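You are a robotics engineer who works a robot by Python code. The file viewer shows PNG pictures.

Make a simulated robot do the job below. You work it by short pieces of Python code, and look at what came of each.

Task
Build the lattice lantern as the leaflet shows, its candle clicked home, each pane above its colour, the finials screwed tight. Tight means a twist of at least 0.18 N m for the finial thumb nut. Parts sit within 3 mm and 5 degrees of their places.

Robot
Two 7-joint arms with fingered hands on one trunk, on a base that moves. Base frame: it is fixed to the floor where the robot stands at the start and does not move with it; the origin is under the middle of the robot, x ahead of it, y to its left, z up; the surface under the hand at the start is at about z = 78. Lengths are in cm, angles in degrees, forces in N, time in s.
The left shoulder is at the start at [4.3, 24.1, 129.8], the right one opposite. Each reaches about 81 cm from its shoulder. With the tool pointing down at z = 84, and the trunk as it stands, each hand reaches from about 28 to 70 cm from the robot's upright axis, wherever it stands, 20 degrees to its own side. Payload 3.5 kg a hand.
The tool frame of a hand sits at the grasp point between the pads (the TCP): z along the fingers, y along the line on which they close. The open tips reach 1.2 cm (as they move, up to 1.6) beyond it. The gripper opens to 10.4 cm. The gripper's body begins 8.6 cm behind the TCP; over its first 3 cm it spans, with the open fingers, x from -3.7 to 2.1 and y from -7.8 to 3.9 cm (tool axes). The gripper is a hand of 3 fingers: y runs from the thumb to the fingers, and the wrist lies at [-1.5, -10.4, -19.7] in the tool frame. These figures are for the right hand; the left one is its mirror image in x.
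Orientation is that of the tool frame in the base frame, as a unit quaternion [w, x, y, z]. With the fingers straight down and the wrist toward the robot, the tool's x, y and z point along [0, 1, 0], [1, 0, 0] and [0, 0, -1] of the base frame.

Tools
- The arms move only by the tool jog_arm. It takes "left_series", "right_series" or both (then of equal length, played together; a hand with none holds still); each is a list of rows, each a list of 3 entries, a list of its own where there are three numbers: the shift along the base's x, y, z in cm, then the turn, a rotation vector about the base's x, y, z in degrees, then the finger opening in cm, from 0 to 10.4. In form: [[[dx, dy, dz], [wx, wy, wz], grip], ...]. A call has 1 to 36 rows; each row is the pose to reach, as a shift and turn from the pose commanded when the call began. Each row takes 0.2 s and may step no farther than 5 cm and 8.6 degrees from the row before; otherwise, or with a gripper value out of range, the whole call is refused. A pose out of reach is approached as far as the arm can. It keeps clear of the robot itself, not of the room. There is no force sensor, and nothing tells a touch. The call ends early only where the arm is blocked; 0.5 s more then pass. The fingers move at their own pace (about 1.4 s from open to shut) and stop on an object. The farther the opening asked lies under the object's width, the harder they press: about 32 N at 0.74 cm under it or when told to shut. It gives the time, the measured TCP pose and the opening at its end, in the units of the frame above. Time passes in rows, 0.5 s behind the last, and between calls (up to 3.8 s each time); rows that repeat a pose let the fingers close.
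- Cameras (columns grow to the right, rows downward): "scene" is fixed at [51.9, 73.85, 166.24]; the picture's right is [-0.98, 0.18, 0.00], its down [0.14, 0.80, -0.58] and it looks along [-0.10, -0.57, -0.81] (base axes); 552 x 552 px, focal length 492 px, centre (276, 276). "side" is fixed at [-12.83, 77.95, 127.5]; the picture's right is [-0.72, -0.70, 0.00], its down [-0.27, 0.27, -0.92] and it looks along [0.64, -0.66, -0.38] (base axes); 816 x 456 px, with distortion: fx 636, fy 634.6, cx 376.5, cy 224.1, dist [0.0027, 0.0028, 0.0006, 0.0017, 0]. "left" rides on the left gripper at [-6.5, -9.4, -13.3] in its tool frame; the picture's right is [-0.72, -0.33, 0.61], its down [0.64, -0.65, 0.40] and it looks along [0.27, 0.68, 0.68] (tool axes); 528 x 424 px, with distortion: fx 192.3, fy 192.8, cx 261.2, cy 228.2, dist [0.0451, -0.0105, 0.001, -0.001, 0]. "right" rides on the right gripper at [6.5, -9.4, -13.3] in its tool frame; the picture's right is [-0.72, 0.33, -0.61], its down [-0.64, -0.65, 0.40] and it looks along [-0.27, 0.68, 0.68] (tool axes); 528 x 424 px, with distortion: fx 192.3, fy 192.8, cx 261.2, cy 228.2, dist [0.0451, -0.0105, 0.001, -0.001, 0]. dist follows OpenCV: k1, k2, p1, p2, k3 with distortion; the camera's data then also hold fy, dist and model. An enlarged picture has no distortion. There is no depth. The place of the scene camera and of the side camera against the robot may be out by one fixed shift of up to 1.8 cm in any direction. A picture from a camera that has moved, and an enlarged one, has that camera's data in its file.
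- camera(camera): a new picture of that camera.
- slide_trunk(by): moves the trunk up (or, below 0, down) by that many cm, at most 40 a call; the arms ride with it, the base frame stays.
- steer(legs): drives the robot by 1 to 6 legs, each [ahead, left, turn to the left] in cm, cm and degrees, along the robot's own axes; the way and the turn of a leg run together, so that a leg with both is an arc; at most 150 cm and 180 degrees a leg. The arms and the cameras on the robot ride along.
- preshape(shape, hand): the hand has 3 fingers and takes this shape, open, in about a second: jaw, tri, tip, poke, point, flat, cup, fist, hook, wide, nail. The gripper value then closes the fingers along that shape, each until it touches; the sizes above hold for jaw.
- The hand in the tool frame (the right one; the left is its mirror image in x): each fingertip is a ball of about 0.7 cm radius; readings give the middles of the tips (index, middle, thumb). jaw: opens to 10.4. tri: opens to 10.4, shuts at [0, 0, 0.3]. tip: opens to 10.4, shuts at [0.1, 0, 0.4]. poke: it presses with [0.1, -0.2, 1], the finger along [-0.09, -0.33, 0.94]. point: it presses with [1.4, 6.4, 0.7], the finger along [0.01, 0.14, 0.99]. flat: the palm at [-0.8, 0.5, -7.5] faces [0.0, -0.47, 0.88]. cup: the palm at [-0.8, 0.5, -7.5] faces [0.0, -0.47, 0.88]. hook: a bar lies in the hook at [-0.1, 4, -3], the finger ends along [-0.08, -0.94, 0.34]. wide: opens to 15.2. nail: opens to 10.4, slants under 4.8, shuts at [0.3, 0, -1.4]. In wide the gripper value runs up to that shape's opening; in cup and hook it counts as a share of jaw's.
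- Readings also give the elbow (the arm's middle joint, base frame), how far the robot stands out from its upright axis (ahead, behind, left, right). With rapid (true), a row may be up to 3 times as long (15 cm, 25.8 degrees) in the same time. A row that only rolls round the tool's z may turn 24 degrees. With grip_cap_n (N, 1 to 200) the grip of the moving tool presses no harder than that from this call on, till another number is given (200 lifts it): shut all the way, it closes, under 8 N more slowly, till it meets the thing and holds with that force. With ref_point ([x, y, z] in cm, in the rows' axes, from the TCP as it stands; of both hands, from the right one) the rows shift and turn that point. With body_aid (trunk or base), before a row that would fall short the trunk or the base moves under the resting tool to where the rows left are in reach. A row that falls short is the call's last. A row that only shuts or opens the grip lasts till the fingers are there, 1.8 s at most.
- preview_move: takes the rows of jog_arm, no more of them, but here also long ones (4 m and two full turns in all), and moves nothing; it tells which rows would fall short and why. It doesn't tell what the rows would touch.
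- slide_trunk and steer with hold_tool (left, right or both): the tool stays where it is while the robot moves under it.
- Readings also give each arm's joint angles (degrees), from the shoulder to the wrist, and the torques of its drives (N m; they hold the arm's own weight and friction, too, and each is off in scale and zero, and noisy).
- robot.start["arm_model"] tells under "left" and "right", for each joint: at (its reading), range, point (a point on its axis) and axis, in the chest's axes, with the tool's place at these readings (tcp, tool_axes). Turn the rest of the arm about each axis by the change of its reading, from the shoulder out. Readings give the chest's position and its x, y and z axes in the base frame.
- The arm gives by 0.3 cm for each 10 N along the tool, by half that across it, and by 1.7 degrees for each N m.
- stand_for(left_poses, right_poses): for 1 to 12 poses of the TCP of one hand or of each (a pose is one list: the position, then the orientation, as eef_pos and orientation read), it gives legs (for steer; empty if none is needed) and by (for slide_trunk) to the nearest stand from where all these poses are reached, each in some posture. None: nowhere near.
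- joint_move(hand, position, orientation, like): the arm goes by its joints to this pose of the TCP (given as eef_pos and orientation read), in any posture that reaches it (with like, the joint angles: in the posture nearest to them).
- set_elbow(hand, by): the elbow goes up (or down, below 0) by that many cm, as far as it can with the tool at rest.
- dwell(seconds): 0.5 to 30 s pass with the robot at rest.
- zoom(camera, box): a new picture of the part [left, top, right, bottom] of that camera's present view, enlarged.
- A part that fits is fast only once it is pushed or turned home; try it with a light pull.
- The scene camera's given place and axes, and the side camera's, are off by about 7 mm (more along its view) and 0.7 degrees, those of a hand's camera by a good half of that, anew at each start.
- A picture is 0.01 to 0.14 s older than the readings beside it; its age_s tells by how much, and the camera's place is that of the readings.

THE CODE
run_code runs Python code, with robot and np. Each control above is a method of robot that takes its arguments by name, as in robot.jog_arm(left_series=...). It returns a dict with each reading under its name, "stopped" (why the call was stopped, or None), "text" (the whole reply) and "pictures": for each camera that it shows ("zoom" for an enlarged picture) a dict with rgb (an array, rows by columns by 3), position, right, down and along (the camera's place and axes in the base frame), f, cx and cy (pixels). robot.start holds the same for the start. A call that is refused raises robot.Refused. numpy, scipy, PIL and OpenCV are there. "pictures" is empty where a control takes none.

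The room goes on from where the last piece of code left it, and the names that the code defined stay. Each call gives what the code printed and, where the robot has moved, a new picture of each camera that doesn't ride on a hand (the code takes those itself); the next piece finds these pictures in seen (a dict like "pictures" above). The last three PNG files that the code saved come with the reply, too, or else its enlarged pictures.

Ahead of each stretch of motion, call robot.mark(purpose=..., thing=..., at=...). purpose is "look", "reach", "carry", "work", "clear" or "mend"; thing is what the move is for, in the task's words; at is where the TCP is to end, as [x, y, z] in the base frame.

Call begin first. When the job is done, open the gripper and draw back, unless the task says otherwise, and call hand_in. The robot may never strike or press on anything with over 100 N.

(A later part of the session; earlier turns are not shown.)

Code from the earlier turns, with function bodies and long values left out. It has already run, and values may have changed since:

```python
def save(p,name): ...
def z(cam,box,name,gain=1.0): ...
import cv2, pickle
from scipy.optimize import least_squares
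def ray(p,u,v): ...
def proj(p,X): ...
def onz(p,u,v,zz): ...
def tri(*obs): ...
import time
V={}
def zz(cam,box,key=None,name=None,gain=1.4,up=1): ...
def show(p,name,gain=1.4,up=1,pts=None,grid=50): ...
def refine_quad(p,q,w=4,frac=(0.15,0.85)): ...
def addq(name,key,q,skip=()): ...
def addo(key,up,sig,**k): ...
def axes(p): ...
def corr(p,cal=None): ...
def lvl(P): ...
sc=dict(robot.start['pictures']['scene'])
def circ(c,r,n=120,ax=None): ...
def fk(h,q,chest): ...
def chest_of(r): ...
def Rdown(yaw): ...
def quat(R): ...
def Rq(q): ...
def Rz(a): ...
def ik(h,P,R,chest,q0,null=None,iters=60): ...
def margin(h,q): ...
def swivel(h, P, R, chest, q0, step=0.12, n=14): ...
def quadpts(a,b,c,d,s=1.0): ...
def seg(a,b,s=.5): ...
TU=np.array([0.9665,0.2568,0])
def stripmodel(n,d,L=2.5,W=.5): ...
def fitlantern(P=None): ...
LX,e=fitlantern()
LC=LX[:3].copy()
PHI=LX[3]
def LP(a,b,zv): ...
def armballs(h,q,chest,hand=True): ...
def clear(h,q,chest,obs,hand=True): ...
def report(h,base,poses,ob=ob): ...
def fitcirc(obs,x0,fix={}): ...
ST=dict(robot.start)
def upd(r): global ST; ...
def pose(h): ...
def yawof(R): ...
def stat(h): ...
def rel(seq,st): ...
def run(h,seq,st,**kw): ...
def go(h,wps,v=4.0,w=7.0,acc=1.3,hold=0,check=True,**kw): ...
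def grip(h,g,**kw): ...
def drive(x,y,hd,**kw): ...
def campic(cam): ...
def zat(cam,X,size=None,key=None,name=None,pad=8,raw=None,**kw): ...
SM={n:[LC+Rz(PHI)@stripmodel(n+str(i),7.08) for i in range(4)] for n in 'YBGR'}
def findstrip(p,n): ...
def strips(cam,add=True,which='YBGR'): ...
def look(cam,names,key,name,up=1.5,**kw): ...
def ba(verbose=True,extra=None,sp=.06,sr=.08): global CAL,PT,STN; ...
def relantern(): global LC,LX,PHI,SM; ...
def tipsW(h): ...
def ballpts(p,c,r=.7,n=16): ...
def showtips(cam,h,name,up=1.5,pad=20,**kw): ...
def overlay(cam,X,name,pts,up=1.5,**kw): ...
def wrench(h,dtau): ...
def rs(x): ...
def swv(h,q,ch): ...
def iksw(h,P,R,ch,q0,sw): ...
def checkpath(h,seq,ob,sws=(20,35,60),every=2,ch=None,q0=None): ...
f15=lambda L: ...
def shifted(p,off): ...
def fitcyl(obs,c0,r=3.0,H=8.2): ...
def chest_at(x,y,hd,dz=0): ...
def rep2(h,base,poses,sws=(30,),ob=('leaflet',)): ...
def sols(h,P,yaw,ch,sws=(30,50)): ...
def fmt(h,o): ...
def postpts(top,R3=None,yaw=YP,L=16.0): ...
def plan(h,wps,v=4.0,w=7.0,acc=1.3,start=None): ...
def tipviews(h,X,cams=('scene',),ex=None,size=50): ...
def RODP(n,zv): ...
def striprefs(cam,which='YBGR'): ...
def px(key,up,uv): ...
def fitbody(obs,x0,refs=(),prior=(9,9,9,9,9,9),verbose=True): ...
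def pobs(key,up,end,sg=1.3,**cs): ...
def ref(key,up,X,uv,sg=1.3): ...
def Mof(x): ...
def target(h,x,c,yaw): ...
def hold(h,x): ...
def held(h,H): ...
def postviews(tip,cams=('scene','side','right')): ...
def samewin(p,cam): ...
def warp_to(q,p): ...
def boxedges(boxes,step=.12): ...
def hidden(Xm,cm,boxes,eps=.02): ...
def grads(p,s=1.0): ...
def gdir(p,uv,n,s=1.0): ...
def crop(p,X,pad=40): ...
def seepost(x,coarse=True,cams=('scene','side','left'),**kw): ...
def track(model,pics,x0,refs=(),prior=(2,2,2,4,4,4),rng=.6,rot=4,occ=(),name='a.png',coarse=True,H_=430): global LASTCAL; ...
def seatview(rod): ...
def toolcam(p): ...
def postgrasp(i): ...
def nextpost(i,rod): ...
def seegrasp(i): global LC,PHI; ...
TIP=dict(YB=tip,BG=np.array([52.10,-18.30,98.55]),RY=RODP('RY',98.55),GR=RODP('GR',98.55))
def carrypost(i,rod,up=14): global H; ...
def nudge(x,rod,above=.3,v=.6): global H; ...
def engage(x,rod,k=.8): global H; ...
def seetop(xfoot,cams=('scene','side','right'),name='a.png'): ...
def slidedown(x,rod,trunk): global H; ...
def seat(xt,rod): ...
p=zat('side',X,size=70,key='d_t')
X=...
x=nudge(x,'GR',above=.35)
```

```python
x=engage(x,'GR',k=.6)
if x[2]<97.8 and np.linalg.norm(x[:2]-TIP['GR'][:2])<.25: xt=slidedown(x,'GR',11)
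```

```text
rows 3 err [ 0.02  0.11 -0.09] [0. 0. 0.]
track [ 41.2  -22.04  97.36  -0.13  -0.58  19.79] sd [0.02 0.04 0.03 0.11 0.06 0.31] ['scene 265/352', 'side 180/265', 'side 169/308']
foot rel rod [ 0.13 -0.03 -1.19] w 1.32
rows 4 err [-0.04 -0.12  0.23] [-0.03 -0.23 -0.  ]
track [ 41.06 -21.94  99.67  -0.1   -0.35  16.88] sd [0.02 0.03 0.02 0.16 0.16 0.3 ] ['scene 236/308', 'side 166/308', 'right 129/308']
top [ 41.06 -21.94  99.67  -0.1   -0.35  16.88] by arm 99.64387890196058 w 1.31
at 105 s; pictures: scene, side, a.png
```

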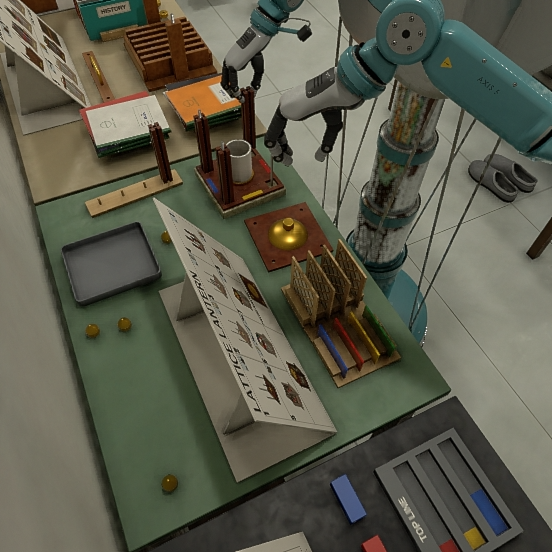

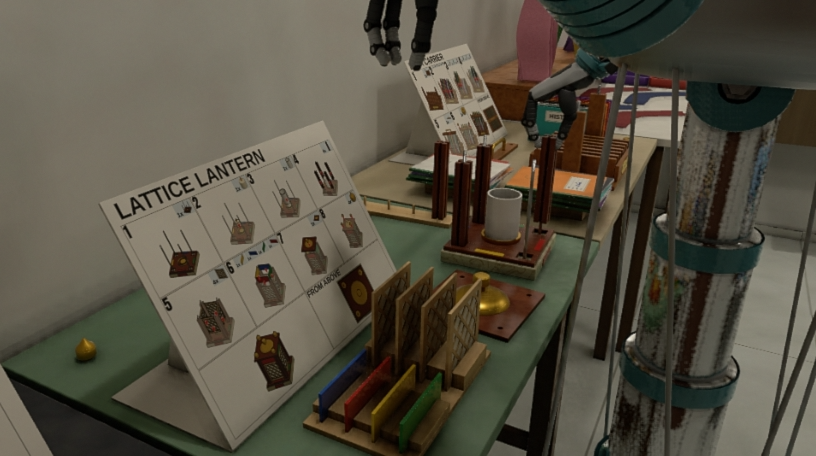

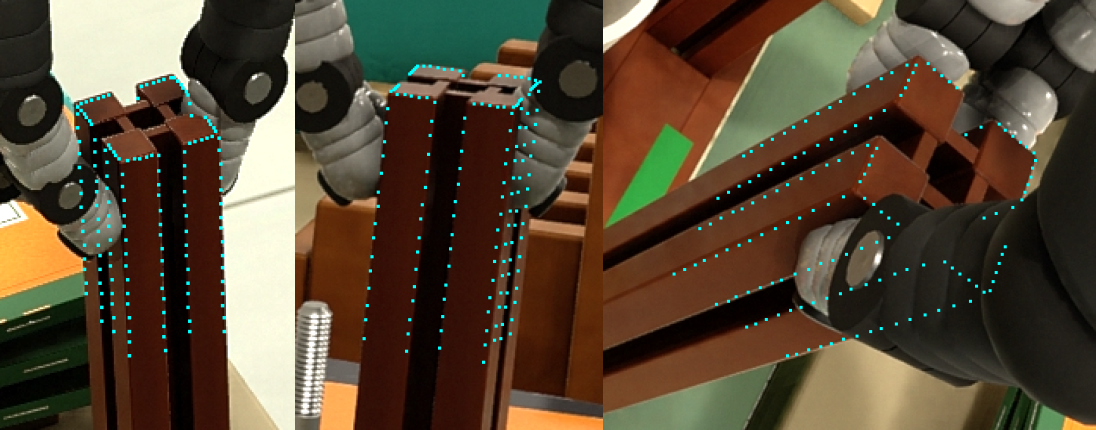

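```python
xt=seat(xt,'GR')
if abs(xt[2]-96.66)<.1: o=nextpost(0,'RY')
```

```text
rows 5 err [-0.09 -0.11  0.19] [ 0.07  0.09 -0.21]
F [ 3.84  2.92 -0.3 ]
track [ 41.04 -21.95  96.74  -0.48  -0.52  17.86] sd [0.02 0.03 0.02 0.17 0.17 0.3 ] ['scene 216/308', 'side 164/308', 'right 163/308']
rows 14 err [-0.5   0.06 -0.3 ] [-0.44  0.17 -0.14]
right t 110.5 P [ 61.73 -18.43  93.54] yaw 19.06 ztilt [-0.17 -0.44] w 4.05 elbow [27.82, -31.74, 123.32] 
   q [12.4, 14.0, -12.7, 64.4, 14.5, -37.8, 2.9] tau [12.16, 1.7, 0.86, 4.63, -0.04, 0.81, 0.0] 
   tips [[0.65, 2.72, 0.38], [-1.11, 2.72, 0.39], [0.01, -2.78, 0.28]] chest [9.12, -4.85, 151.63] base [8.61, -4.87, 15.2]
track [-0.18 -0.28  1.72 -0.29 -0.22 -0.19] sd [0.11 0.11 0.03 0.18 0.17 0.3 ] ['right 245/308']
post top in tool: by map [-0.31  0.44 -1.7 ] seen [-0.18  0.28 -1.72]
at 111 s; pictures: scene, side, b.png, a.png
```

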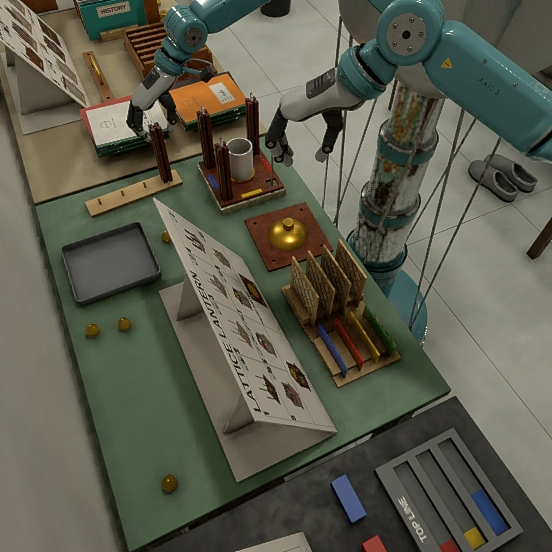

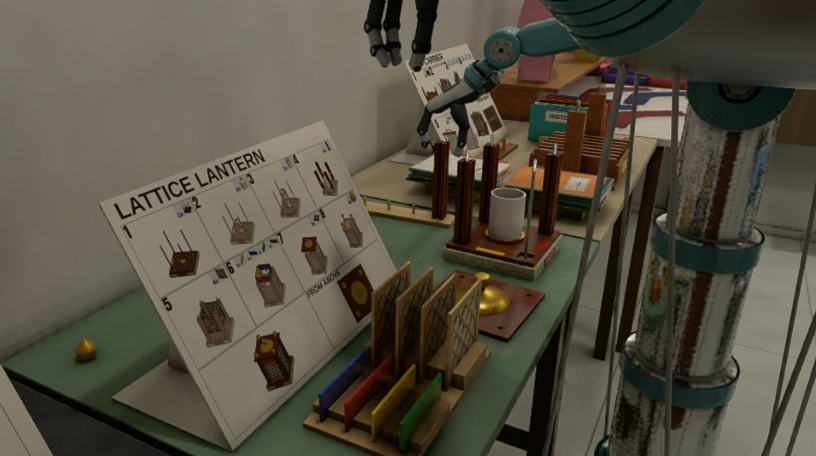

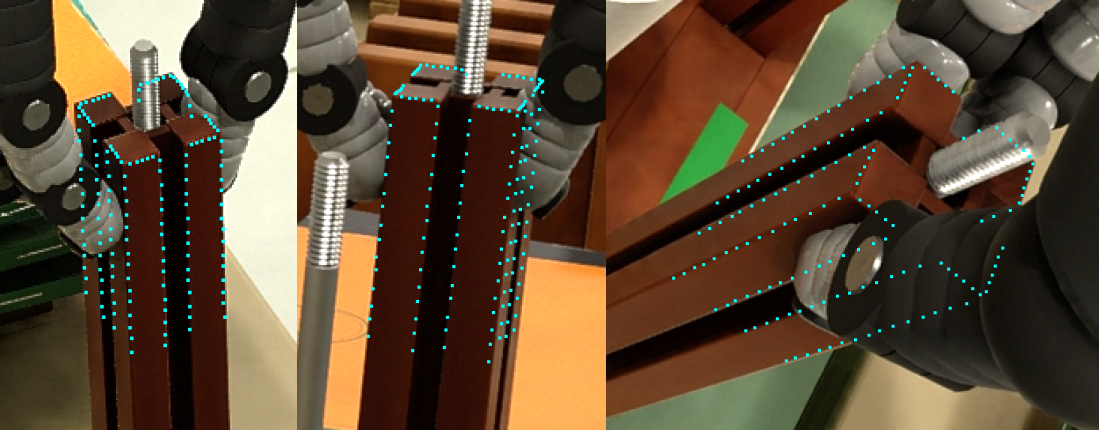

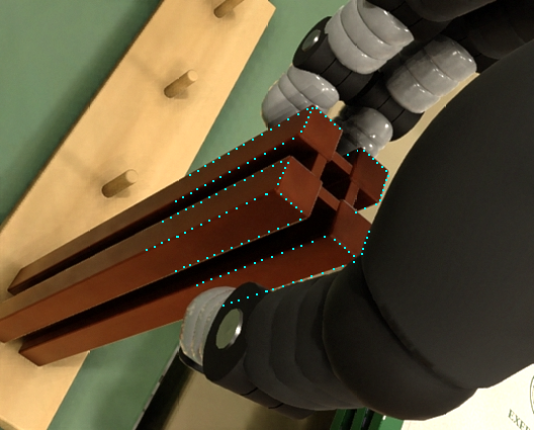

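```python
def findstrip2(p,n,X):
    im=np.asarray(p['rgb']).astype(float);r,g,b=im[...,0],im[...,1],im[...,2]
    m={'Y':(r>1.9*b+10)&(g>1.7*b+8)&(g>.62*r),'B':(b>1.5*r)&(b>1.15*g),'G':(g>1.7*r)&(g>1.3*b),'R':(r>3.3*g)&(r>3*b)&(r>70)}[n]
    q0=proj(corr(p),X);nl,lab,stt,cen=cv2.connectedComponentsWithStats(m.astype('uint8'));A=cv2.contourArea(q0.astype('float32'))
    c=[i for i in range(1,nl) if .8*A<stt[i,4]<1.2*A and np.linalg.norm(cen[i]-q0.mean(0))<2.5*np.sqrt(A)]
    if not c: return None
    q=refine_quad(p,q0+cen[c[0]]-q0.mean(0),w=5);q=refine_quad(p,q,w=3)
    W=np.array([onz(corr(p),*k,LC[2]) for k in q]);L=np.linalg.norm(np.roll(W,-1,0)-W,axis=1)
    return W if np.abs(L-[5,1,5,1]).max()<.12 else None
def lantern_now(apply=False,name='a.png'):
    global LC,PHI,SM
    A=[];B=[];got=[]
    p=zat('scene',LC,size=92,name=name,up=1.5)
    for n in 'YBGR':
        W=findstrip2(p,n,np.array(SM[n]))
        if W is not None: got.append(n);A+=[stripmodel(n+str(i),LX[4],LX[5],LX[6]) for i in range(4)];B+=list(W)
    A=np.array(A);B=np.array(B)
    s=least_squares(lambda v:((A@Rz(v[2]).T)[:,:2]+v[:2]-B[:,:2]).ravel(),[*LC[:2],PHI]);print('lantern',s.x,'moved',s.x-[*LC[:2],PHI],got,np.abs(s.fun).max().round(2))
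    if apply: setlantern(s.x)
    return s.x
def setlantern(v):
    global LC,PHI,SM,TIP
    loc={n:Rz(-PHI)@(TIP[n]-LC) for n in TIP}
    LC=np.array([v[0],v[1],LC[2]]);PHI=v[2];TIP={n:LC+Rz(PHI)@loc[n] for n in loc}
    SM={n:[LC+Rz(PHI)@stripmodel(n+str(i),LX[4],LX[5],LX[6]) for i in range(4)] for n in 'YBGR'}
v=lantern_now()
zat('side',LP(0,0,90),size=260,name='b.png',up=1.5)
```

```text
lantern [ 44.38 -15.29  13.88] moved [-0.41 -0.66 -4.5 ] ['Y', 'B'] 0.02
at 111 s; pictures: a.png, b.png
```

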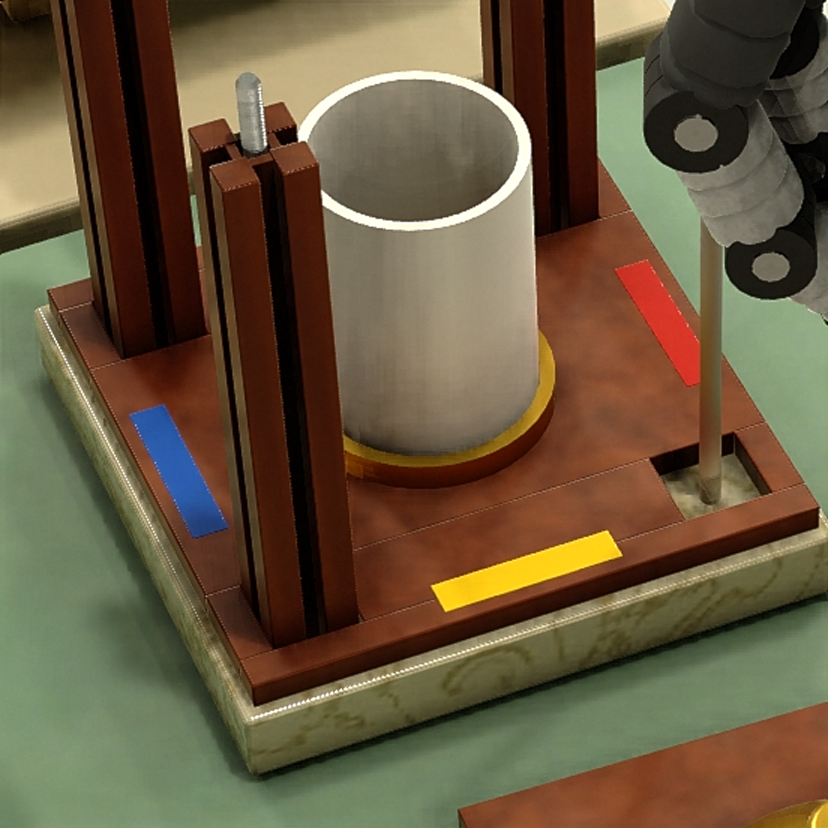

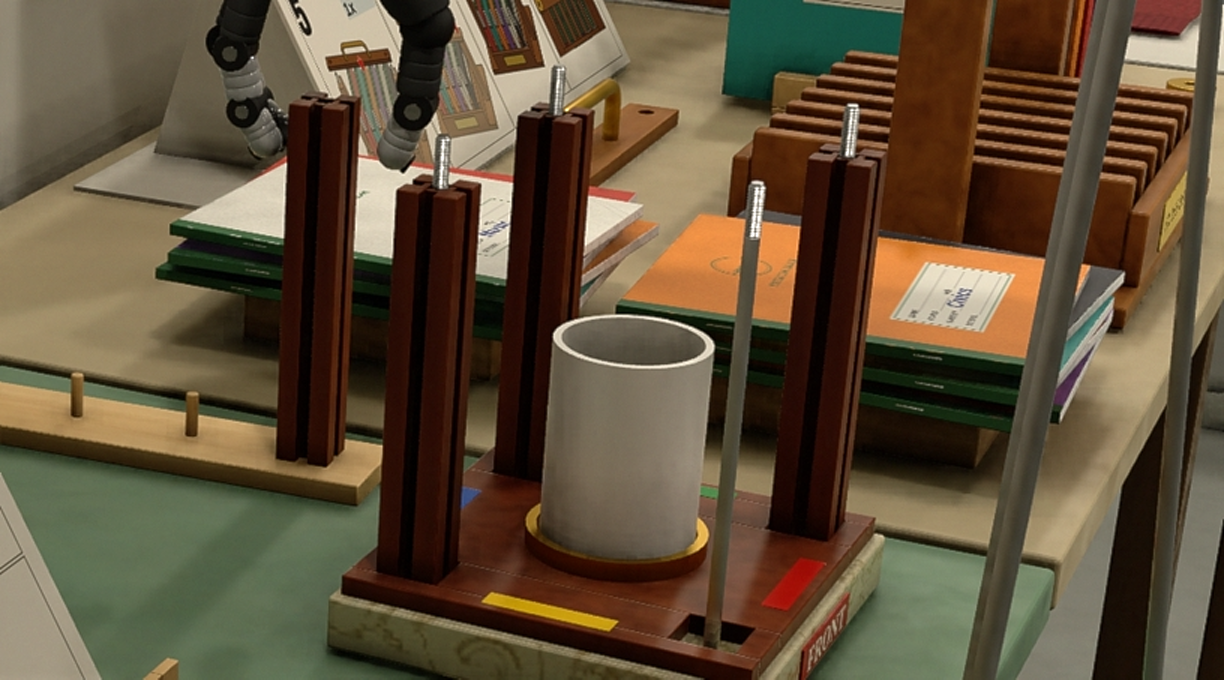

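```python
setlantern(v)
X=np.array([TIP['GR'],TIP['RY']])
ps=zat('scene',X,size=70,key='s_t');show(ps,'b.png',up=1.5,pts=proj(corr(ps),X))
pd=zat('side',X,size=70,key='d_t');show(pd,'c.png',pts=proj(corr(pd),X))
P,R=pose('right')
go('right',[dict(P=P+R@[-.08,.38,0]+[0,0,.1])],v=.5)
x=carrypost(0,'RY',up=11)
```

```text
rows 2 err [ 0.16  0.03 -0.12] [-0.09  0.07 -0.09]
rows 14 err [-0.06 -0.12  0.08] [0.29 0.18 0.16]
right t 117.5 P [ 37.31 -10.97 114.43] yaw 13.81 ztilt [-0.46 -0.22] w 1.31 elbow [8.72, -36.12, 134.86] 
   q [-24.7, 13.7, -30.0, 122.9, -23.2, -65.0, 38.2] tau [0.73, 0.15, 0.62, 4.93, -0.19, 0.71, -0.04] 
   tips [[0.6, 1.3, 0.36], [-1.08, 1.25, 0.44], [-0.07, -1.59, 0.31]] chest [8.87, -4.78, 162.67] base [8.61, -4.87, 15.2]
track [ 37.21 -11.16 100.11   0.91  -0.96  11.77] sd [0.02 0.02 0.02 0.09 0.06 0.19] ['scene 180/352', 'side 177/265', 'side 171/308', 'left 162/265', 'right 161/264']
foot rel rod [-0.1  -0.09  1.56]
at 118 s; pictures: scene, side, b.png, c.png, a.png
```

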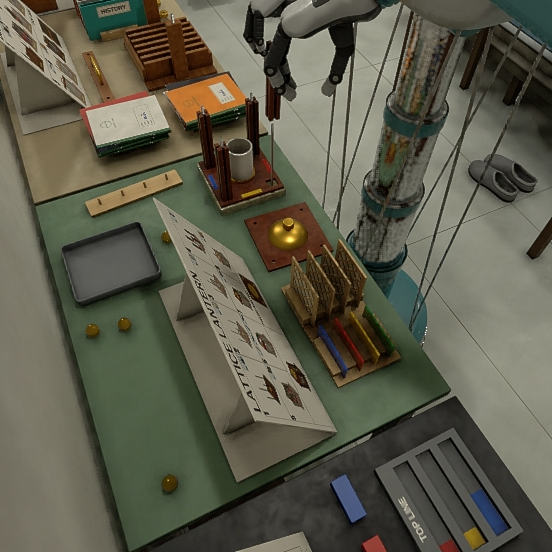

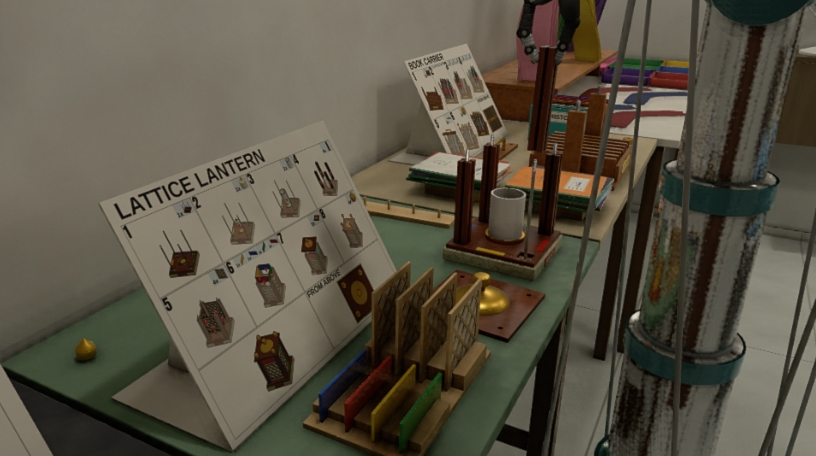

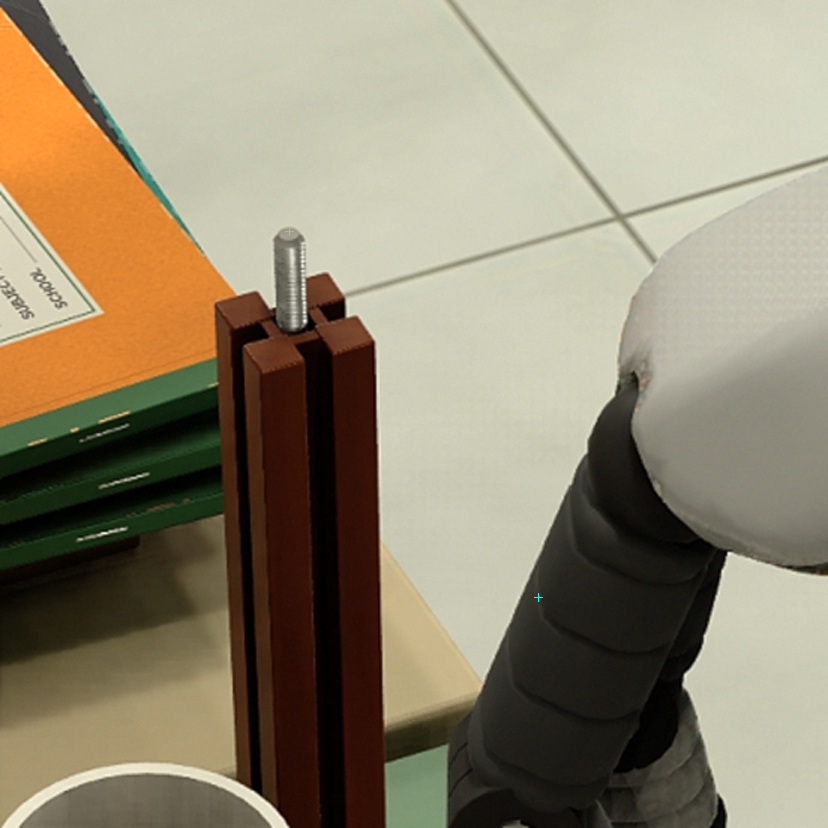

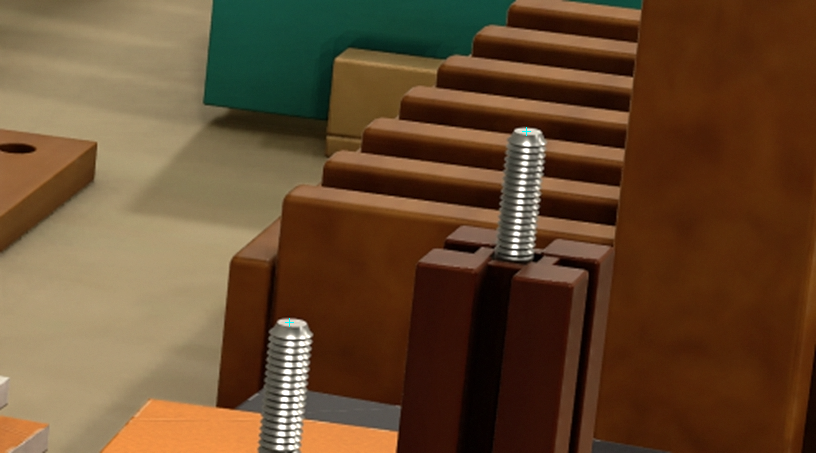

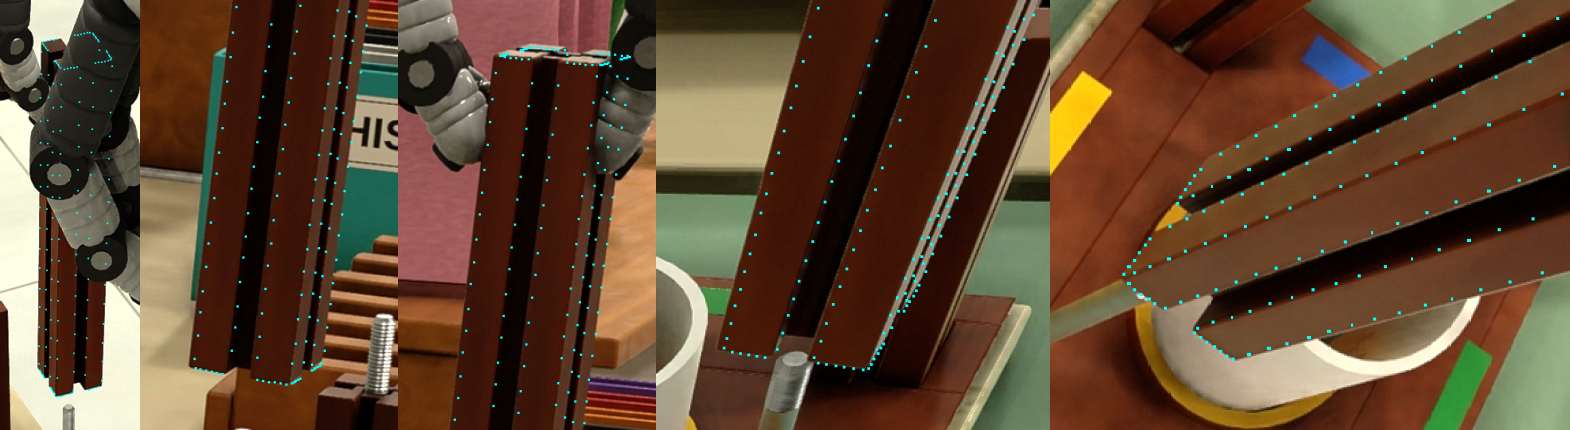

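```python
x=nudge(x,'RY',above=.35)
if np.linalg.norm(x[:2]-TIP['RY'][:2])<.11: x=engage(x,'RY',k=.6)
```

```text
rows 4 err [ 0.08 -0.04  0.07] [0.   0.   0.09]
track [ 37.28 -11.04  99.01   0.95  -0.9   11.76] sd [0.02 0.02 0.02 0.1  0.06 0.21] ['scene 192/352', 'side 180/265', 'side 179/308', 'left 136/265', 'right 143/264']
foot rel rod [-0.03  0.03  0.46] w 1.31
rows 3 err [-0.01  0.01 -0.22] [-0.   -0.   -0.09]
track [ 37.38 -11.11  97.52   2.14  -0.24  11.55] sd [0.02 0.04 0.03 0.15 0.08 0.35] ['scene 157/352', 'side 176/265', 'side 168/308']
foot rel rod [ 0.07 -0.05 -1.03] w 1.31
at 119 s; pictures: scene, side, a.png
```

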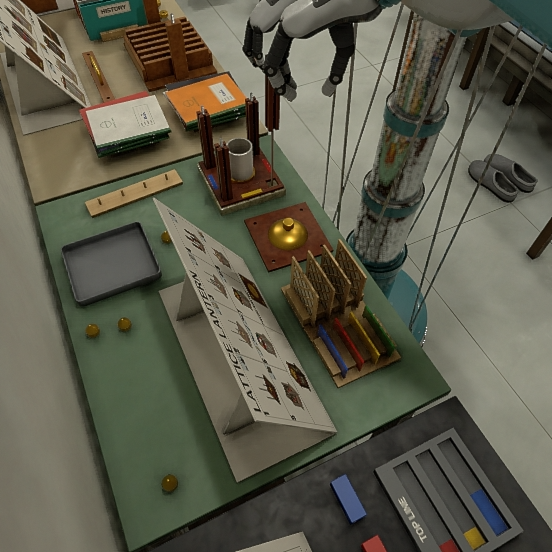

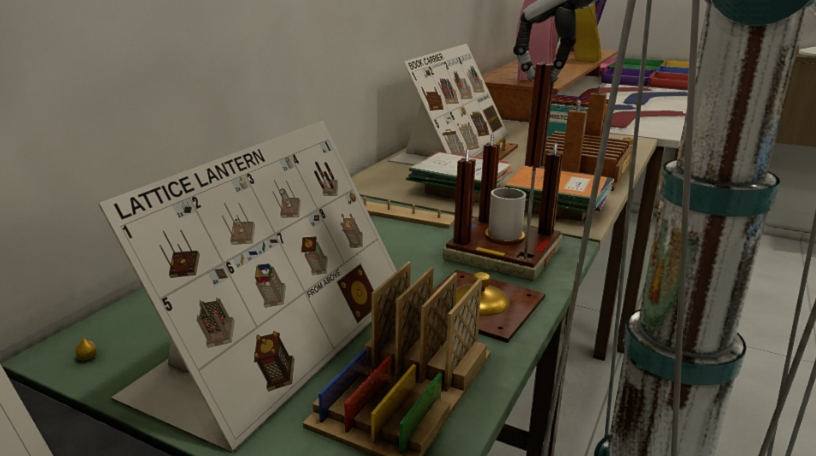

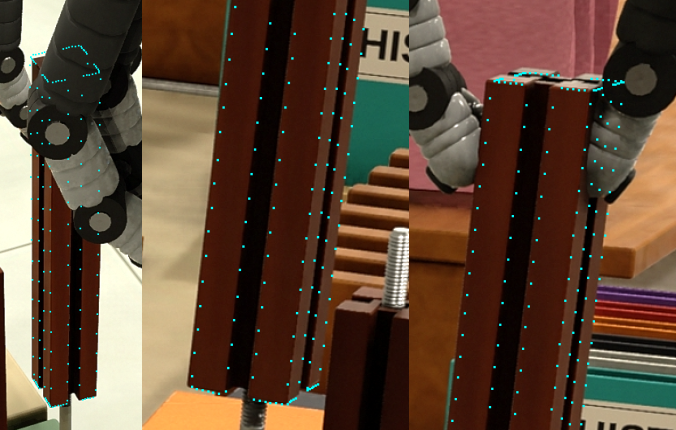

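```python
x=np.array([*TIP['RY'][:2],x[2],.95,-.9,11.76]);H=hold('right',x)
Pt,Rt=target('right',x,[*TIP['RY'][:2],94.6],PHI)
go('right',[dict(P=Pt,R=Rt)],v=1.5,w=1.2)
upd(robot.slide_trunk(by=-12));stat('right')
xh=held('right',H);xh[:2]=TIP['RY'][:2];xh[3:5]=0
xt=seetop(xh,cams=('side','left','right'));print('top',xt,'by arm',xh[2]+16)
```

```text
rows 4 err [-0.06  0.04  0.1 ] [0.03 0.15 0.01]
right t 122.6 P [ 37.74 -10.7   97.09] yaw 15.93 ztilt [-1.47 -1.19] w 1.46 elbow [6.08, -30.6, 122.7] 
   q [-27.3, 1.6, -19.7, 111.0, -21.9, -51.7, 24.0] tau [1.26, -1.35, -0.14, 4.42, -0.12, 0.81, 0.02] 
   tips [[0.6, 1.3, 0.36], [-1.08, 1.25, 0.44], [0.01, -1.78, 0.32]] chest [9.03, -4.83, 150.75] base [8.61, -4.87, 15.2]
track [ 37.3  -10.97  98.76  -0.27  -0.14  13.27] sd [0.03 0.03 0.03 0.17 0.15 0.27] ['side 156/308', 'left 161/308', 'right 154/308']
top [ 37.3  -10.97  98.76  -0.27  -0.14  13.27] by arm 98.84526086247824
at 123 s; pictures: scene, side, a.png
```

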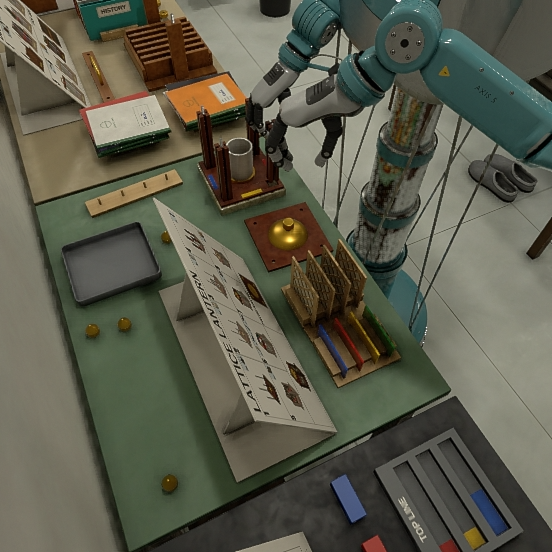

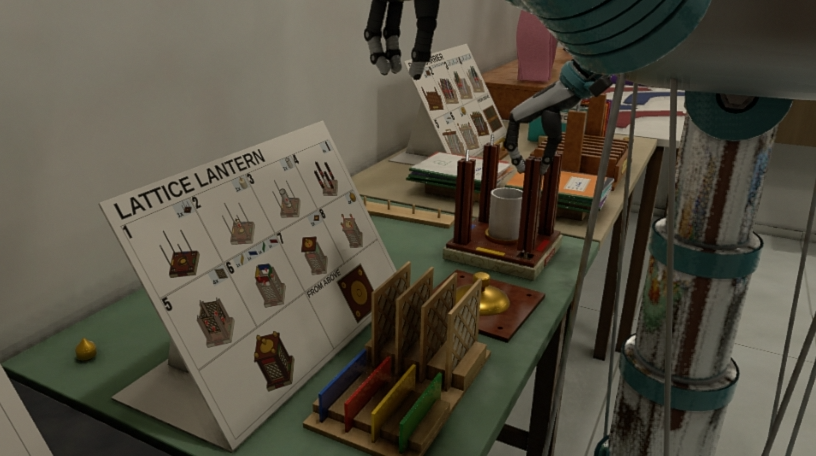

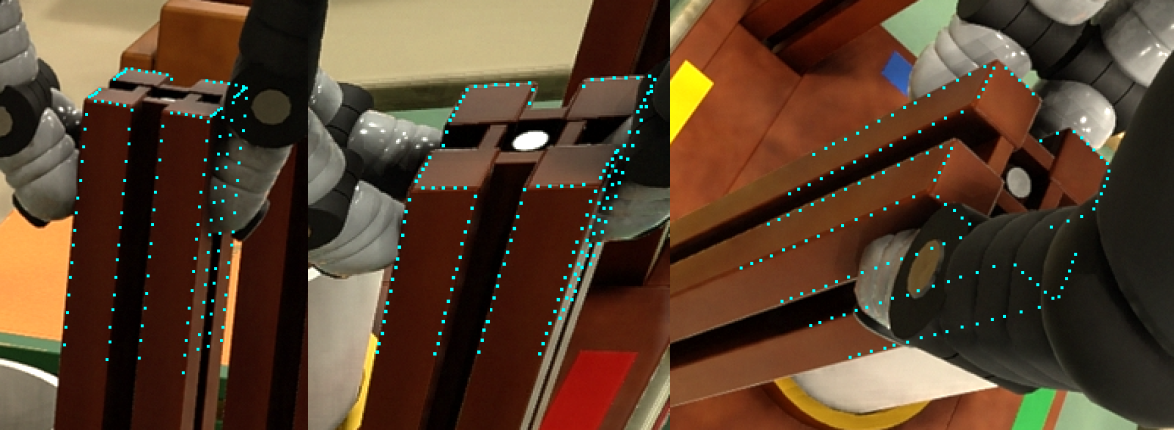

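```python
P,R=pose('right');tau0=np.array(ST['right_joint torques']);dz=96.65-xt[2];d=np.array([*(TIP['RY'][:2]-xt[:2])*.7,0]);R2=Rz(PHI-xt[5])@R
go('right',[dict(P=P+d+[0,0,dz+1.2],R=R2,r=.3),dict(P=P+d+[0,0,dz-.22],v=.6)],v=1.2);print('F',wrench('right',np.array(ST['right_joint torques'])-tau0))
xt=seetop(np.array([*TIP['RY'][:2],80.7,0,0,PHI]),cams=('side','left','right'),name='b.png');seatview('RY')
xg=seetop(np.array([*TIP['GR'][:2],80.7,0,0,PHI]),cams=('scene','side'),name='c.png')
```

```text
rows 4 err [0.07 0.13 0.18] [ 0.01  0.   -0.13]
F [-1.17  0.15  3.83]
track [ 37.36 -10.95  96.66  -0.29  -0.01  14.41] sd [0.03 0.03 0.03 0.17 0.16 0.27] ['side 158/308', 'left 179/308', 'right 144/308']
track [ 40.09 -22.41  96.59   0.06   0.15  13.46] sd [0.02 0.05 0.03 0.27 0.19 0.47] ['scene 133/308', 'side 172/308']
at 124 s; pictures: scene, side, b.png, a.png, c.png
```

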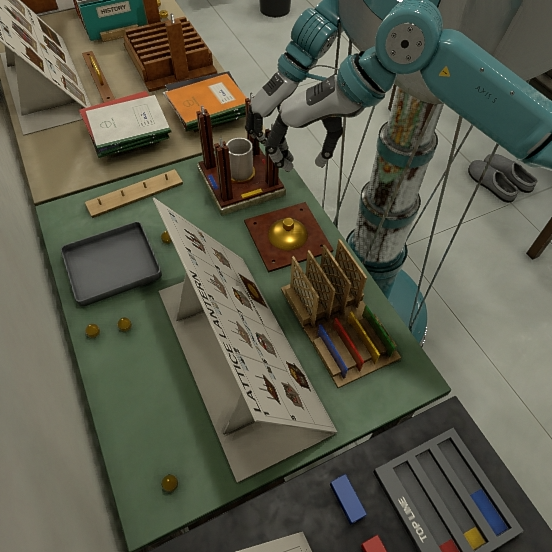

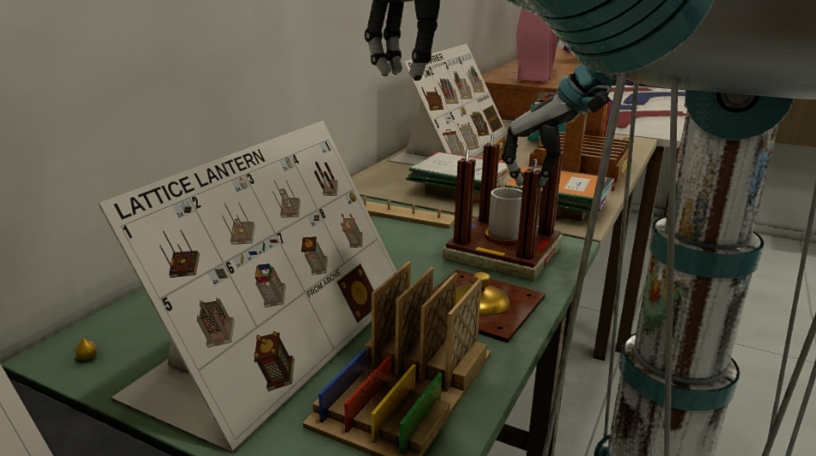

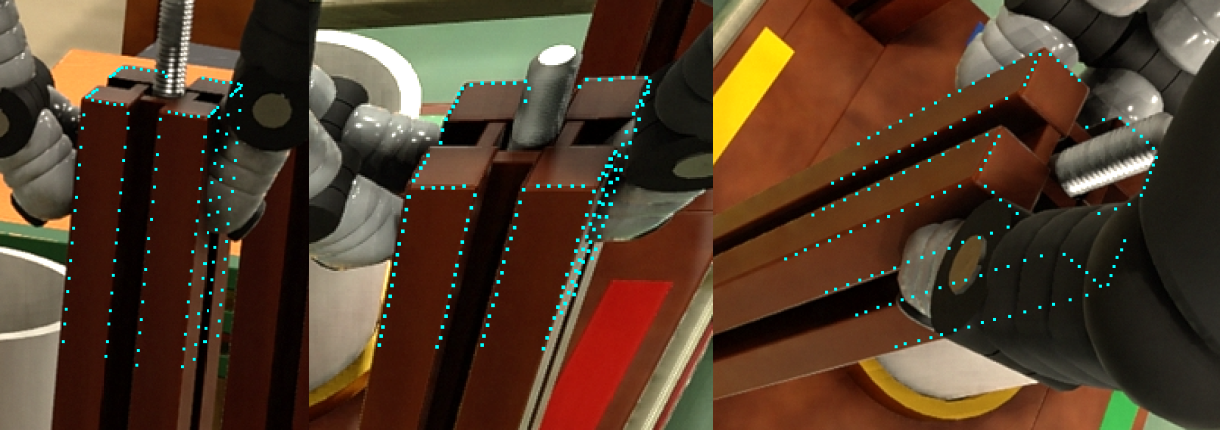

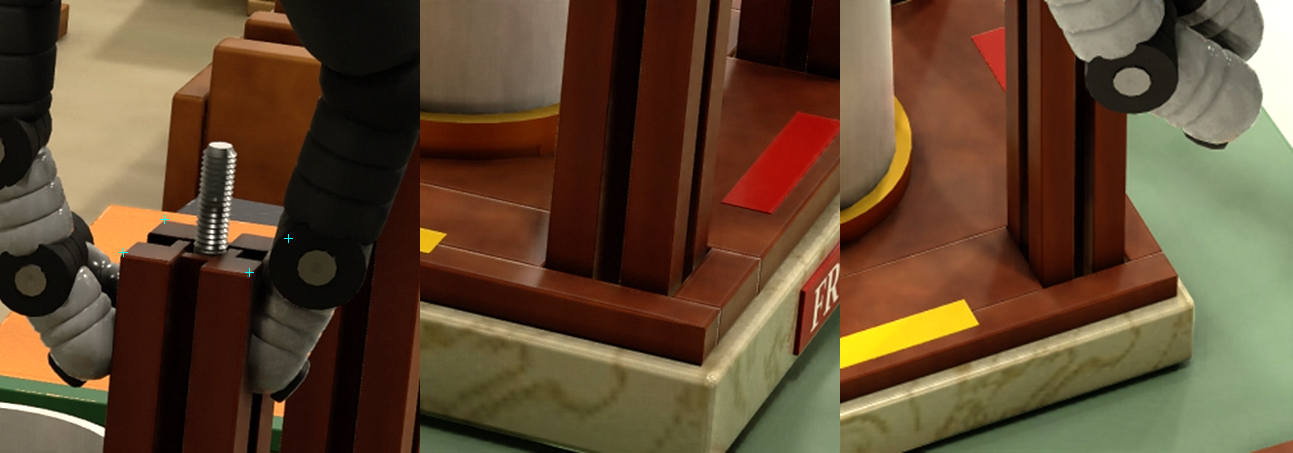

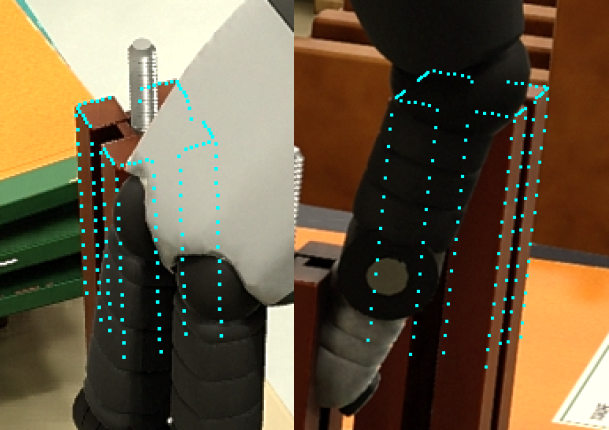

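```python
LAT=[(PT[f'L{i}n']+PT[f'L{i}p'])/2 for i in range(4)]
for i in range(4):
    d=PT[f'L{i}p']-PT[f'L{i}n'];print(LAT[i],np.linalg.norm(d).round(2),(np.degrees(np.arctan2(d[1],d[0]))-90).round(2))
SIDE=dict(B=((5.8,0),0),R=((-5.8,0),0),Y=((0,5.8),-90),G=((0,-5.8),-90))
for base in [(0,-5,-15,8),(2,-4,-20,8),(0,-3,-15,5),(0,-6,-15,12)]:
    ch=chest_at(*base);print(base)
    print('  L3',fmt('left',sols('left',LAT[3]-[0,0,.7],15.4,ch,(25,))),'L3up',fmt('left',sols('left',LAT[3]+[0,0,4],15.4,ch,(25,45))),'L0up',fmt('left',sols('left',LAT[0]+[0,0,6],15.4,ch,(25,45))),'paneG',fmt('left',sols('left',[24.1,31.8,82.3],15.4,ch,(25,))),'paneGup',fmt('left',sols('left',[24.1,31.8,90],15.4,ch,(25,45))))
    print('  ',*[n+' '+fmt('left',sols('left',LP(*ab,110),PHI+yw,ch,(30,50)))+' lo '+fmt('left',sols('left',LP(*ab,91.5),PHI+yw,ch,(30,)))+';' for n,(ab,yw) in SIDE.items()])
    print('  right park',fmt('right',sols('right',[42,-39,105],55,ch,(30,))))
```

```text
[37.   22.74 89.96] 10.25 15.47
[33.72 21.83 89.94] 10.25 15.55
[30.44 20.94 89.95] 10.21 15.8
[27.17 20.   89.92] 10.22 15.35
(0, -5, -15, 8)
  L3 130,-51,m14 L3up 140,-59,m4|140,-65,m4 L0up 133,-73,m11|133,-73,m11 paneG NO paneGup NO|126,-51,m7
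   B 90,-111,m4|90,-110,m5 lo 66,-82,m21; R NO|NO lo 80,-96,m19; Y 111,-92,m23|111,-78,m33 lo 89,-64,m39; G 87,-83,m26|87,-72,m35 lo 63,-55,m24;
  right park 84,-91,m24
(2, -4, -20, 8)
  L3 131,-43,m13 L3up 142,-51,m2|142,-57,m2 L0up 138,-69,m6|138,-70,m6 paneG NO paneGup NO|NO
   B NO|NO lo 75,-88,m25; R NO|NO lo 85,-101,m14; Y 119,-93,m22|119,-80,m25 lo 97,-64,m42; G 96,-86,m29|96,-75,m40 lo 73,-57,m29;
  right park 82,-91,m24
(0, -3, -15, 5)
  L3 137,-62,m7 L3up NO|NO L0up 139,-81,m5|139,-82,m5 paneG NO paneGup NO|135,-54,m4
   B 88,-115,m0|88,-113,m2 lo 68,-87,m19; R NO|NO lo 81,-101,m14; Y 111,-95,m20|111,-81,m33 lo 93,-67,m38; G 86,-86,m23|86,-75,m32 lo 66,-59,m23;
  right park 86,-95,m20
(0, -6, -15, 12)
  L3 120,-44,m23 L3up 131,-52,m13|131,-57,m13 L0up 124,-65,m20|124,-65,m20 paneG 98,-42,m3 paneGup NO|117,-45,m10
   B 88,-105,m10|88,-104,m11 lo 56,-74,m19; R NO|NO lo 73,-88,m20; Y 108,-86,m29|108,-73,m36 lo 80,-58,m37; G 85,-78,m28|85,-67,m36 lo 52,-48,m23;
  right park 79,-85,m30
at 124 s; pictures: none, as the robot has not moved
```

```python
import itertools
PAN=[np.array([33.9,34.5,82.8])-i*3.4*TU for i in range(4)]
PS=dict(L3=(LAT[3]+[0,0,4],15.4),L0=(LAT[0]-[0,0,.7],15.4),pG=(PAN[3]-[0,0,.5],15.4),pGu=(PAN[3]+[0,0,9],15.4),pB=(PAN[0]-[0,0,.5],15.4))
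for n,(ab,yw) in SIDE.items(): PS[n+'h']=(LP(*ab,109.5),PHI+yw);PS[n+'l']=(LP(*ab,91.5),PHI+yw)
WARM={}
def score(h,base,PS,sws=(30,55)):
    ch=chest_at(*base);out={}
    for n,(P,yaw) in PS.items():
        best=-9
        for sw in sws:
            q0=WARM.get((h,n,sw),[20,20,-20,100,10,-70,10]);q,e=iksw(h,np.array(P,float),Rdown(yaw),ch,q0,sw if h=='left' else -sw)
            if e<.1:
                WARM[(h,n,sw)]=q;m=min(margin(h,q),q[3]-25)
                pts=fk(h,q,ch)[2];loc=(seg(pts[3],pts[5],3)-[base[0],base[1],0])@Rz(base[2]);dd=np.sqrt((np.maximum(np.abs(loc[:,0]-2)-8,0))**2+(np.maximum(np.abs(loc[:,1])-11,0))**2).min()-10
                best=max(best,min(m,dd*4))
            if best>12: break
        out[n]=round(best)
    return out
t=time.time();res=[]
for x0,y0,hd,dz in itertools.product((-6,-1,4),(-18,-12,-6),(-15,0),(8,14)):
    o=score('left',(x0,y0,hd,dz),PS);res.append((min(o.values()),(x0,y0,hd,dz),o))
for r_ in sorted(res,key=lambda r:-r[0])[:8]: print(r_)
print(time.time()-t)
```

```text
(8, (-1, -18, 0, 14), {'L3': 30, 'L0': 40, 'pG': 32, 'pGu': 31, 'pB': 27, 'Bh': 22, 'Bl': 14, 'Rh': 8, 'Rl': 19, 'Yh': 30, 'Yl': 34, 'Gh': 27, 'Gl': 11})
(7, (-6, -18, -15, 14), {'L3': 20, 'L0': 36, 'pG': 28, 'pGu': 25, 'pB': 25, 'Bh': 21, 'Bl': 31, 'Rh': 7, 'Rl': 19, 'Yh': 28, 'Yl': 41, 'Gh': 36, 'Gl': 20})
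(6, (-6, -18, 0, 8), {'L3': 23, 'L0': 45, 'pG': 36, 'pGu': 37, 'pB': 39, 'Bh': 20, 'Bl': 19, 'Rh': 6, 'Rl': 15, 'Yh': 24, 'Yl': 34, 'Gh': 24, 'Gl': 10})
(3, (-6, -12, -15, 14), {'L3': 25, 'L0': 37, 'pG': 18, 'pGu': 14, 'pB': 37, 'Bh': 21, 'Bl': 20, 'Rh': 7, 'Rl': 12, 'Yh': 32, 'Yl': 37, 'Gh': 33, 'Gl': 3})
(2, (-1, -6, -15, 14), {'L3': 19, 'L0': 34, 'pG': 21, 'pGu': 19, 'pB': 26, 'Bh': 16, 'Bl': 13, 'Rh': 2, 'Rl': 17, 'Yh': 34, 'Yl': 35, 'Gh': 27, 'Gl': 13})
(2, (4, -18, 0, 14), {'L3': 22, 'L0': 35, 'pG': 27, 'pGu': 24, 'pB': 36, 'Bh': 15, 'Bl': 14, 'Rh': 2, 'Rl': 9, 'Yh': 28, 'Yl': 35, 'Gh': 31, 'Gl': 20})
(2, (4, -12, 0, 14), {'L3': 21, 'L0': 37, 'pG': 13, 'pGu': 27, 'pB': 35, 'Bh': 16, 'Bl': 19, 'Rh': 2, 'Rl': 7, 'Yh': 31, 'Yl': 27, 'Gh': 22, 'Gl': 21})
(2, (4, -6, 0, 8), {'L3': 6, 'L0': 26, 'pG': 26, 'pGu': 14, 'pB': 31, 'Bh': 10, 'Bl': 13, 'Rh': 2, 'Rl': 12, 'Yh': 26, 'Yl': 26, 'Gh': 13, 'Gl': 12})
8.38603138923645
at 124 s; pictures: none, as the robot has not moved
```

```python
res=[]
for x0,y0,hd,dz in itertools.product((-5,-2,1),(-26,-22,-18),(-10,0,8),(12,16,20)):
    o=score('left',(x0,y0,hd,dz),PS);res.append((min(o.values()),(x0,y0,hd,dz),o))
for r_ in sorted(res,key=lambda r:-r[0])[:8]: print(r_)
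zz('scene',[380,0,552,400],name='a.png');show(campic('right'),'b.png')
```

```text
(9, (1, -18, 0, 16), {'L3': 28, 'L0': 39, 'pG': 31, 'pGu': 28, 'pB': 22, 'Bh': 23, 'Bl': 25, 'Rh': 9, 'Rl': 13, 'Yh': 31, 'Yl': 34, 'Gh': 28, 'Gl': 13})
(8, (1, -22, 8, 12), {'L3': 31, 'L0': 43, 'pG': 39, 'pGu': 38, 'pB': 21, 'Bh': 21, 'Bl': 15, 'Rh': 8, 'Rl': 17, 'Yh': 25, 'Yl': 33, 'Gh': 24, 'Gl': 19})
(7, (-2, -22, 0, 12), {'L3': 30, 'L0': 43, 'pG': 36, 'pGu': 36, 'pB': 21, 'Bh': 20, 'Bl': 23, 'Rh': 7, 'Rl': 25, 'Yh': 25, 'Yl': 38, 'Gh': 31, 'Gl': 23})
(7, (-2, -18, -10, 16), {'L3': 18, 'L0': 35, 'pG': 28, 'pGu': 24, 'pB': 22, 'Bh': 21, 'Bl': 23, 'Rh': 7, 'Rl': 22, 'Yh': 30, 'Yl': 39, 'Gh': 36, 'Gl': 21})
(7, (1, -18, 8, 12), {'L3': 27, 'L0': 43, 'pG': 35, 'pGu': 35, 'pB': 33, 'Bh': 19, 'Bl': 19, 'Rh': 7, 'Rl': 15, 'Yh': 27, 'Yl': 30, 'Gh': 20, 'Gl': 13})
(6, (-5, -22, -10, 12), {'L3': 27, 'L0': 41, 'pG': 35, 'pGu': 33, 'pB': 21, 'Bh': 19, 'Bl': 33, 'Rh': 6, 'Rl': 20, 'Yh': 24, 'Yl': 42, 'Gh': 32, 'Gl': 29})
(6, (-2, -18, 0, 12), {'L3': 26, 'L0': 42, 'pG': 32, 'pGu': 32, 'pB': 33, 'Bh': 20, 'Bl': 17, 'Rh': 6, 'Rl': 21, 'Yh': 27, 'Yl': 35, 'Gh': 26, 'Gl': 16})
(6, (1, -22, -10, 16), {'L3': 26, 'L0': 33, 'pG': 32, 'pGu': 26, 'pB': 14, 'Bh': 19, 'Bl': 27, 'Rh': 6, 'Rl': 16, 'Yh': 27, 'Yl': 42, 'Gh': 35, 'Gl': 34})
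at 124 s; pictures: a.png, b.png
```

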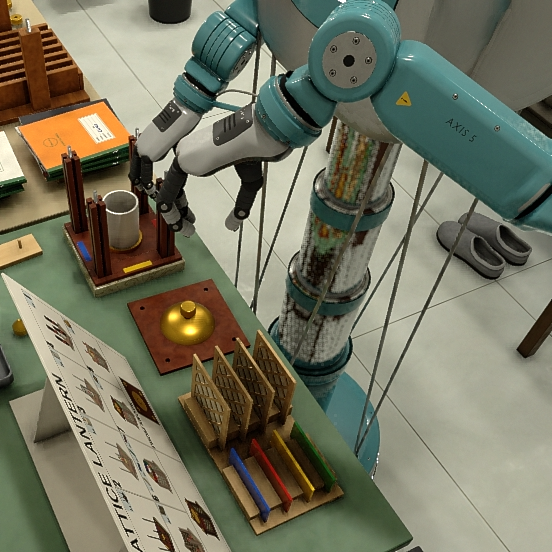

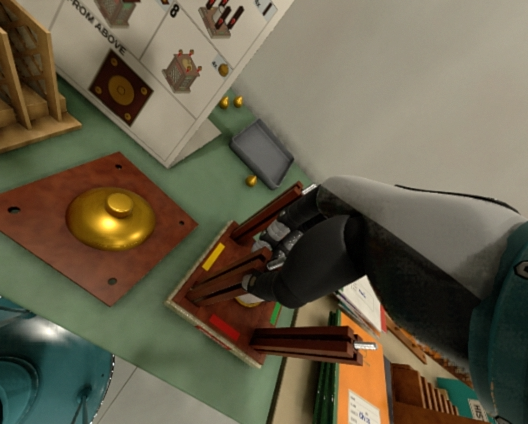

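```python
print('slippers',onz(corr(sc),475,172,3),onz(corr(sc),500,195,3),'chair',onz(corr(sc),534,258,0))
P,R=pose('right')
robot.mark(purpose='clear',thing='corner post',at=[54,-16,110.7])
grip('right',3.9);stat('right')
go('right',[dict(P=P+[0,0,9],r=3),dict(P=[54.3,-15.8,110.7],R=Rdown(68))])
robot.mark(purpose='reach',thing='lattice panel',at=(LAT[0]-[0,0,.7]).tolist())
drive(0,-20,2);upd(robot.slide_trunk(by=-5.7));stat('left');stat('right')
v=lantern_now();strips('left',add=False);strips('right',add=False)
show(campic('right'),'b.png');show(campic('left'),'c.png')
```

```text
slippers [-72.42 -79.97   3.  ] [-77.67 -63.94   3.  ] chair [-78.48 -29.73   0.  ]
right t 125.6 P [ 37.89 -10.76  94.62] yaw 16.41 ztilt [-1.46 -1.19] w 4.09 elbow [8.13, -32.39, 122.37] 
   q [-24.1, 6.3, -23.6, 105.3, -22.9, -49.4, 31.9] tau [1.04, -0.62, -0.04, 4.19, -0.11, 0.64, 0.0] 
   tips [[0.61, 2.62, 0.37], [-1.02, 2.68, 0.42], [-0.07, -2.86, 0.34]] chest [9.06, -4.81, 150.79] base [8.61, -4.87, 15.2]
rows 13 err [-0.22 -0.21  0.19] [-0.04 -0.22  0.1 ]
base [0.12, -19.93, 1.8]
left t 131.9 P [ 34.39  -2.82 110.5 ] yaw -25.00 ztilt [ 0.16 -0.04] w 3.16 elbow [7.44, 22.52, 121.49] 
   q [9.4, 39.4, -31.7, 134.0, 26.0, -78.8, 24.1] tau [4.88, 3.79, 2.36, 3.92, -0.28, 0.69, -0.06] 
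   tips [[-0.61, 2.25, 0.35], [1.09, 2.13, 0.37], [-0.07, -2.22, 0.28]] chest [0.49, -19.94, 145.13] base [0.11, -19.95, 1.8]
right t 131.9 P [ 41.47 -41.36 105.12] yaw 54.47 ztilt [ 0.33 -0.1 ] w 3.97 elbow [12.36, -65.07, 125.78] 
   q [18.3, 48.7, -33.4, 106.3, 62.8, -57.2, -22.2] tau [10.62, 3.71, 3.28, 3.06, 0.23, 0.75, -0.04] 
   tips [[0.61, 2.62, 0.37], [-1.02, 2.68, 0.42], [-0.02, -2.77, 0.38]] chest [0.49, -19.94, 145.13] base [0.11, -19.95, 1.8]
lantern [ 44.38 -15.29  13.88] moved [ 0. -0. -0.] ['Y', 'B'] 0.02
left strip offsets {'Y': array([-0.15,  0.13]), 'G': array([-0.13,  0.18]), 'R': array([-0.1 ,  0.16])}
right strip offsets {'G': array([0.14, 0.24]), 'R': array([0.16, 0.21])}
at 132 s; pictures: scene, side, a.png, b.png, c.png
```

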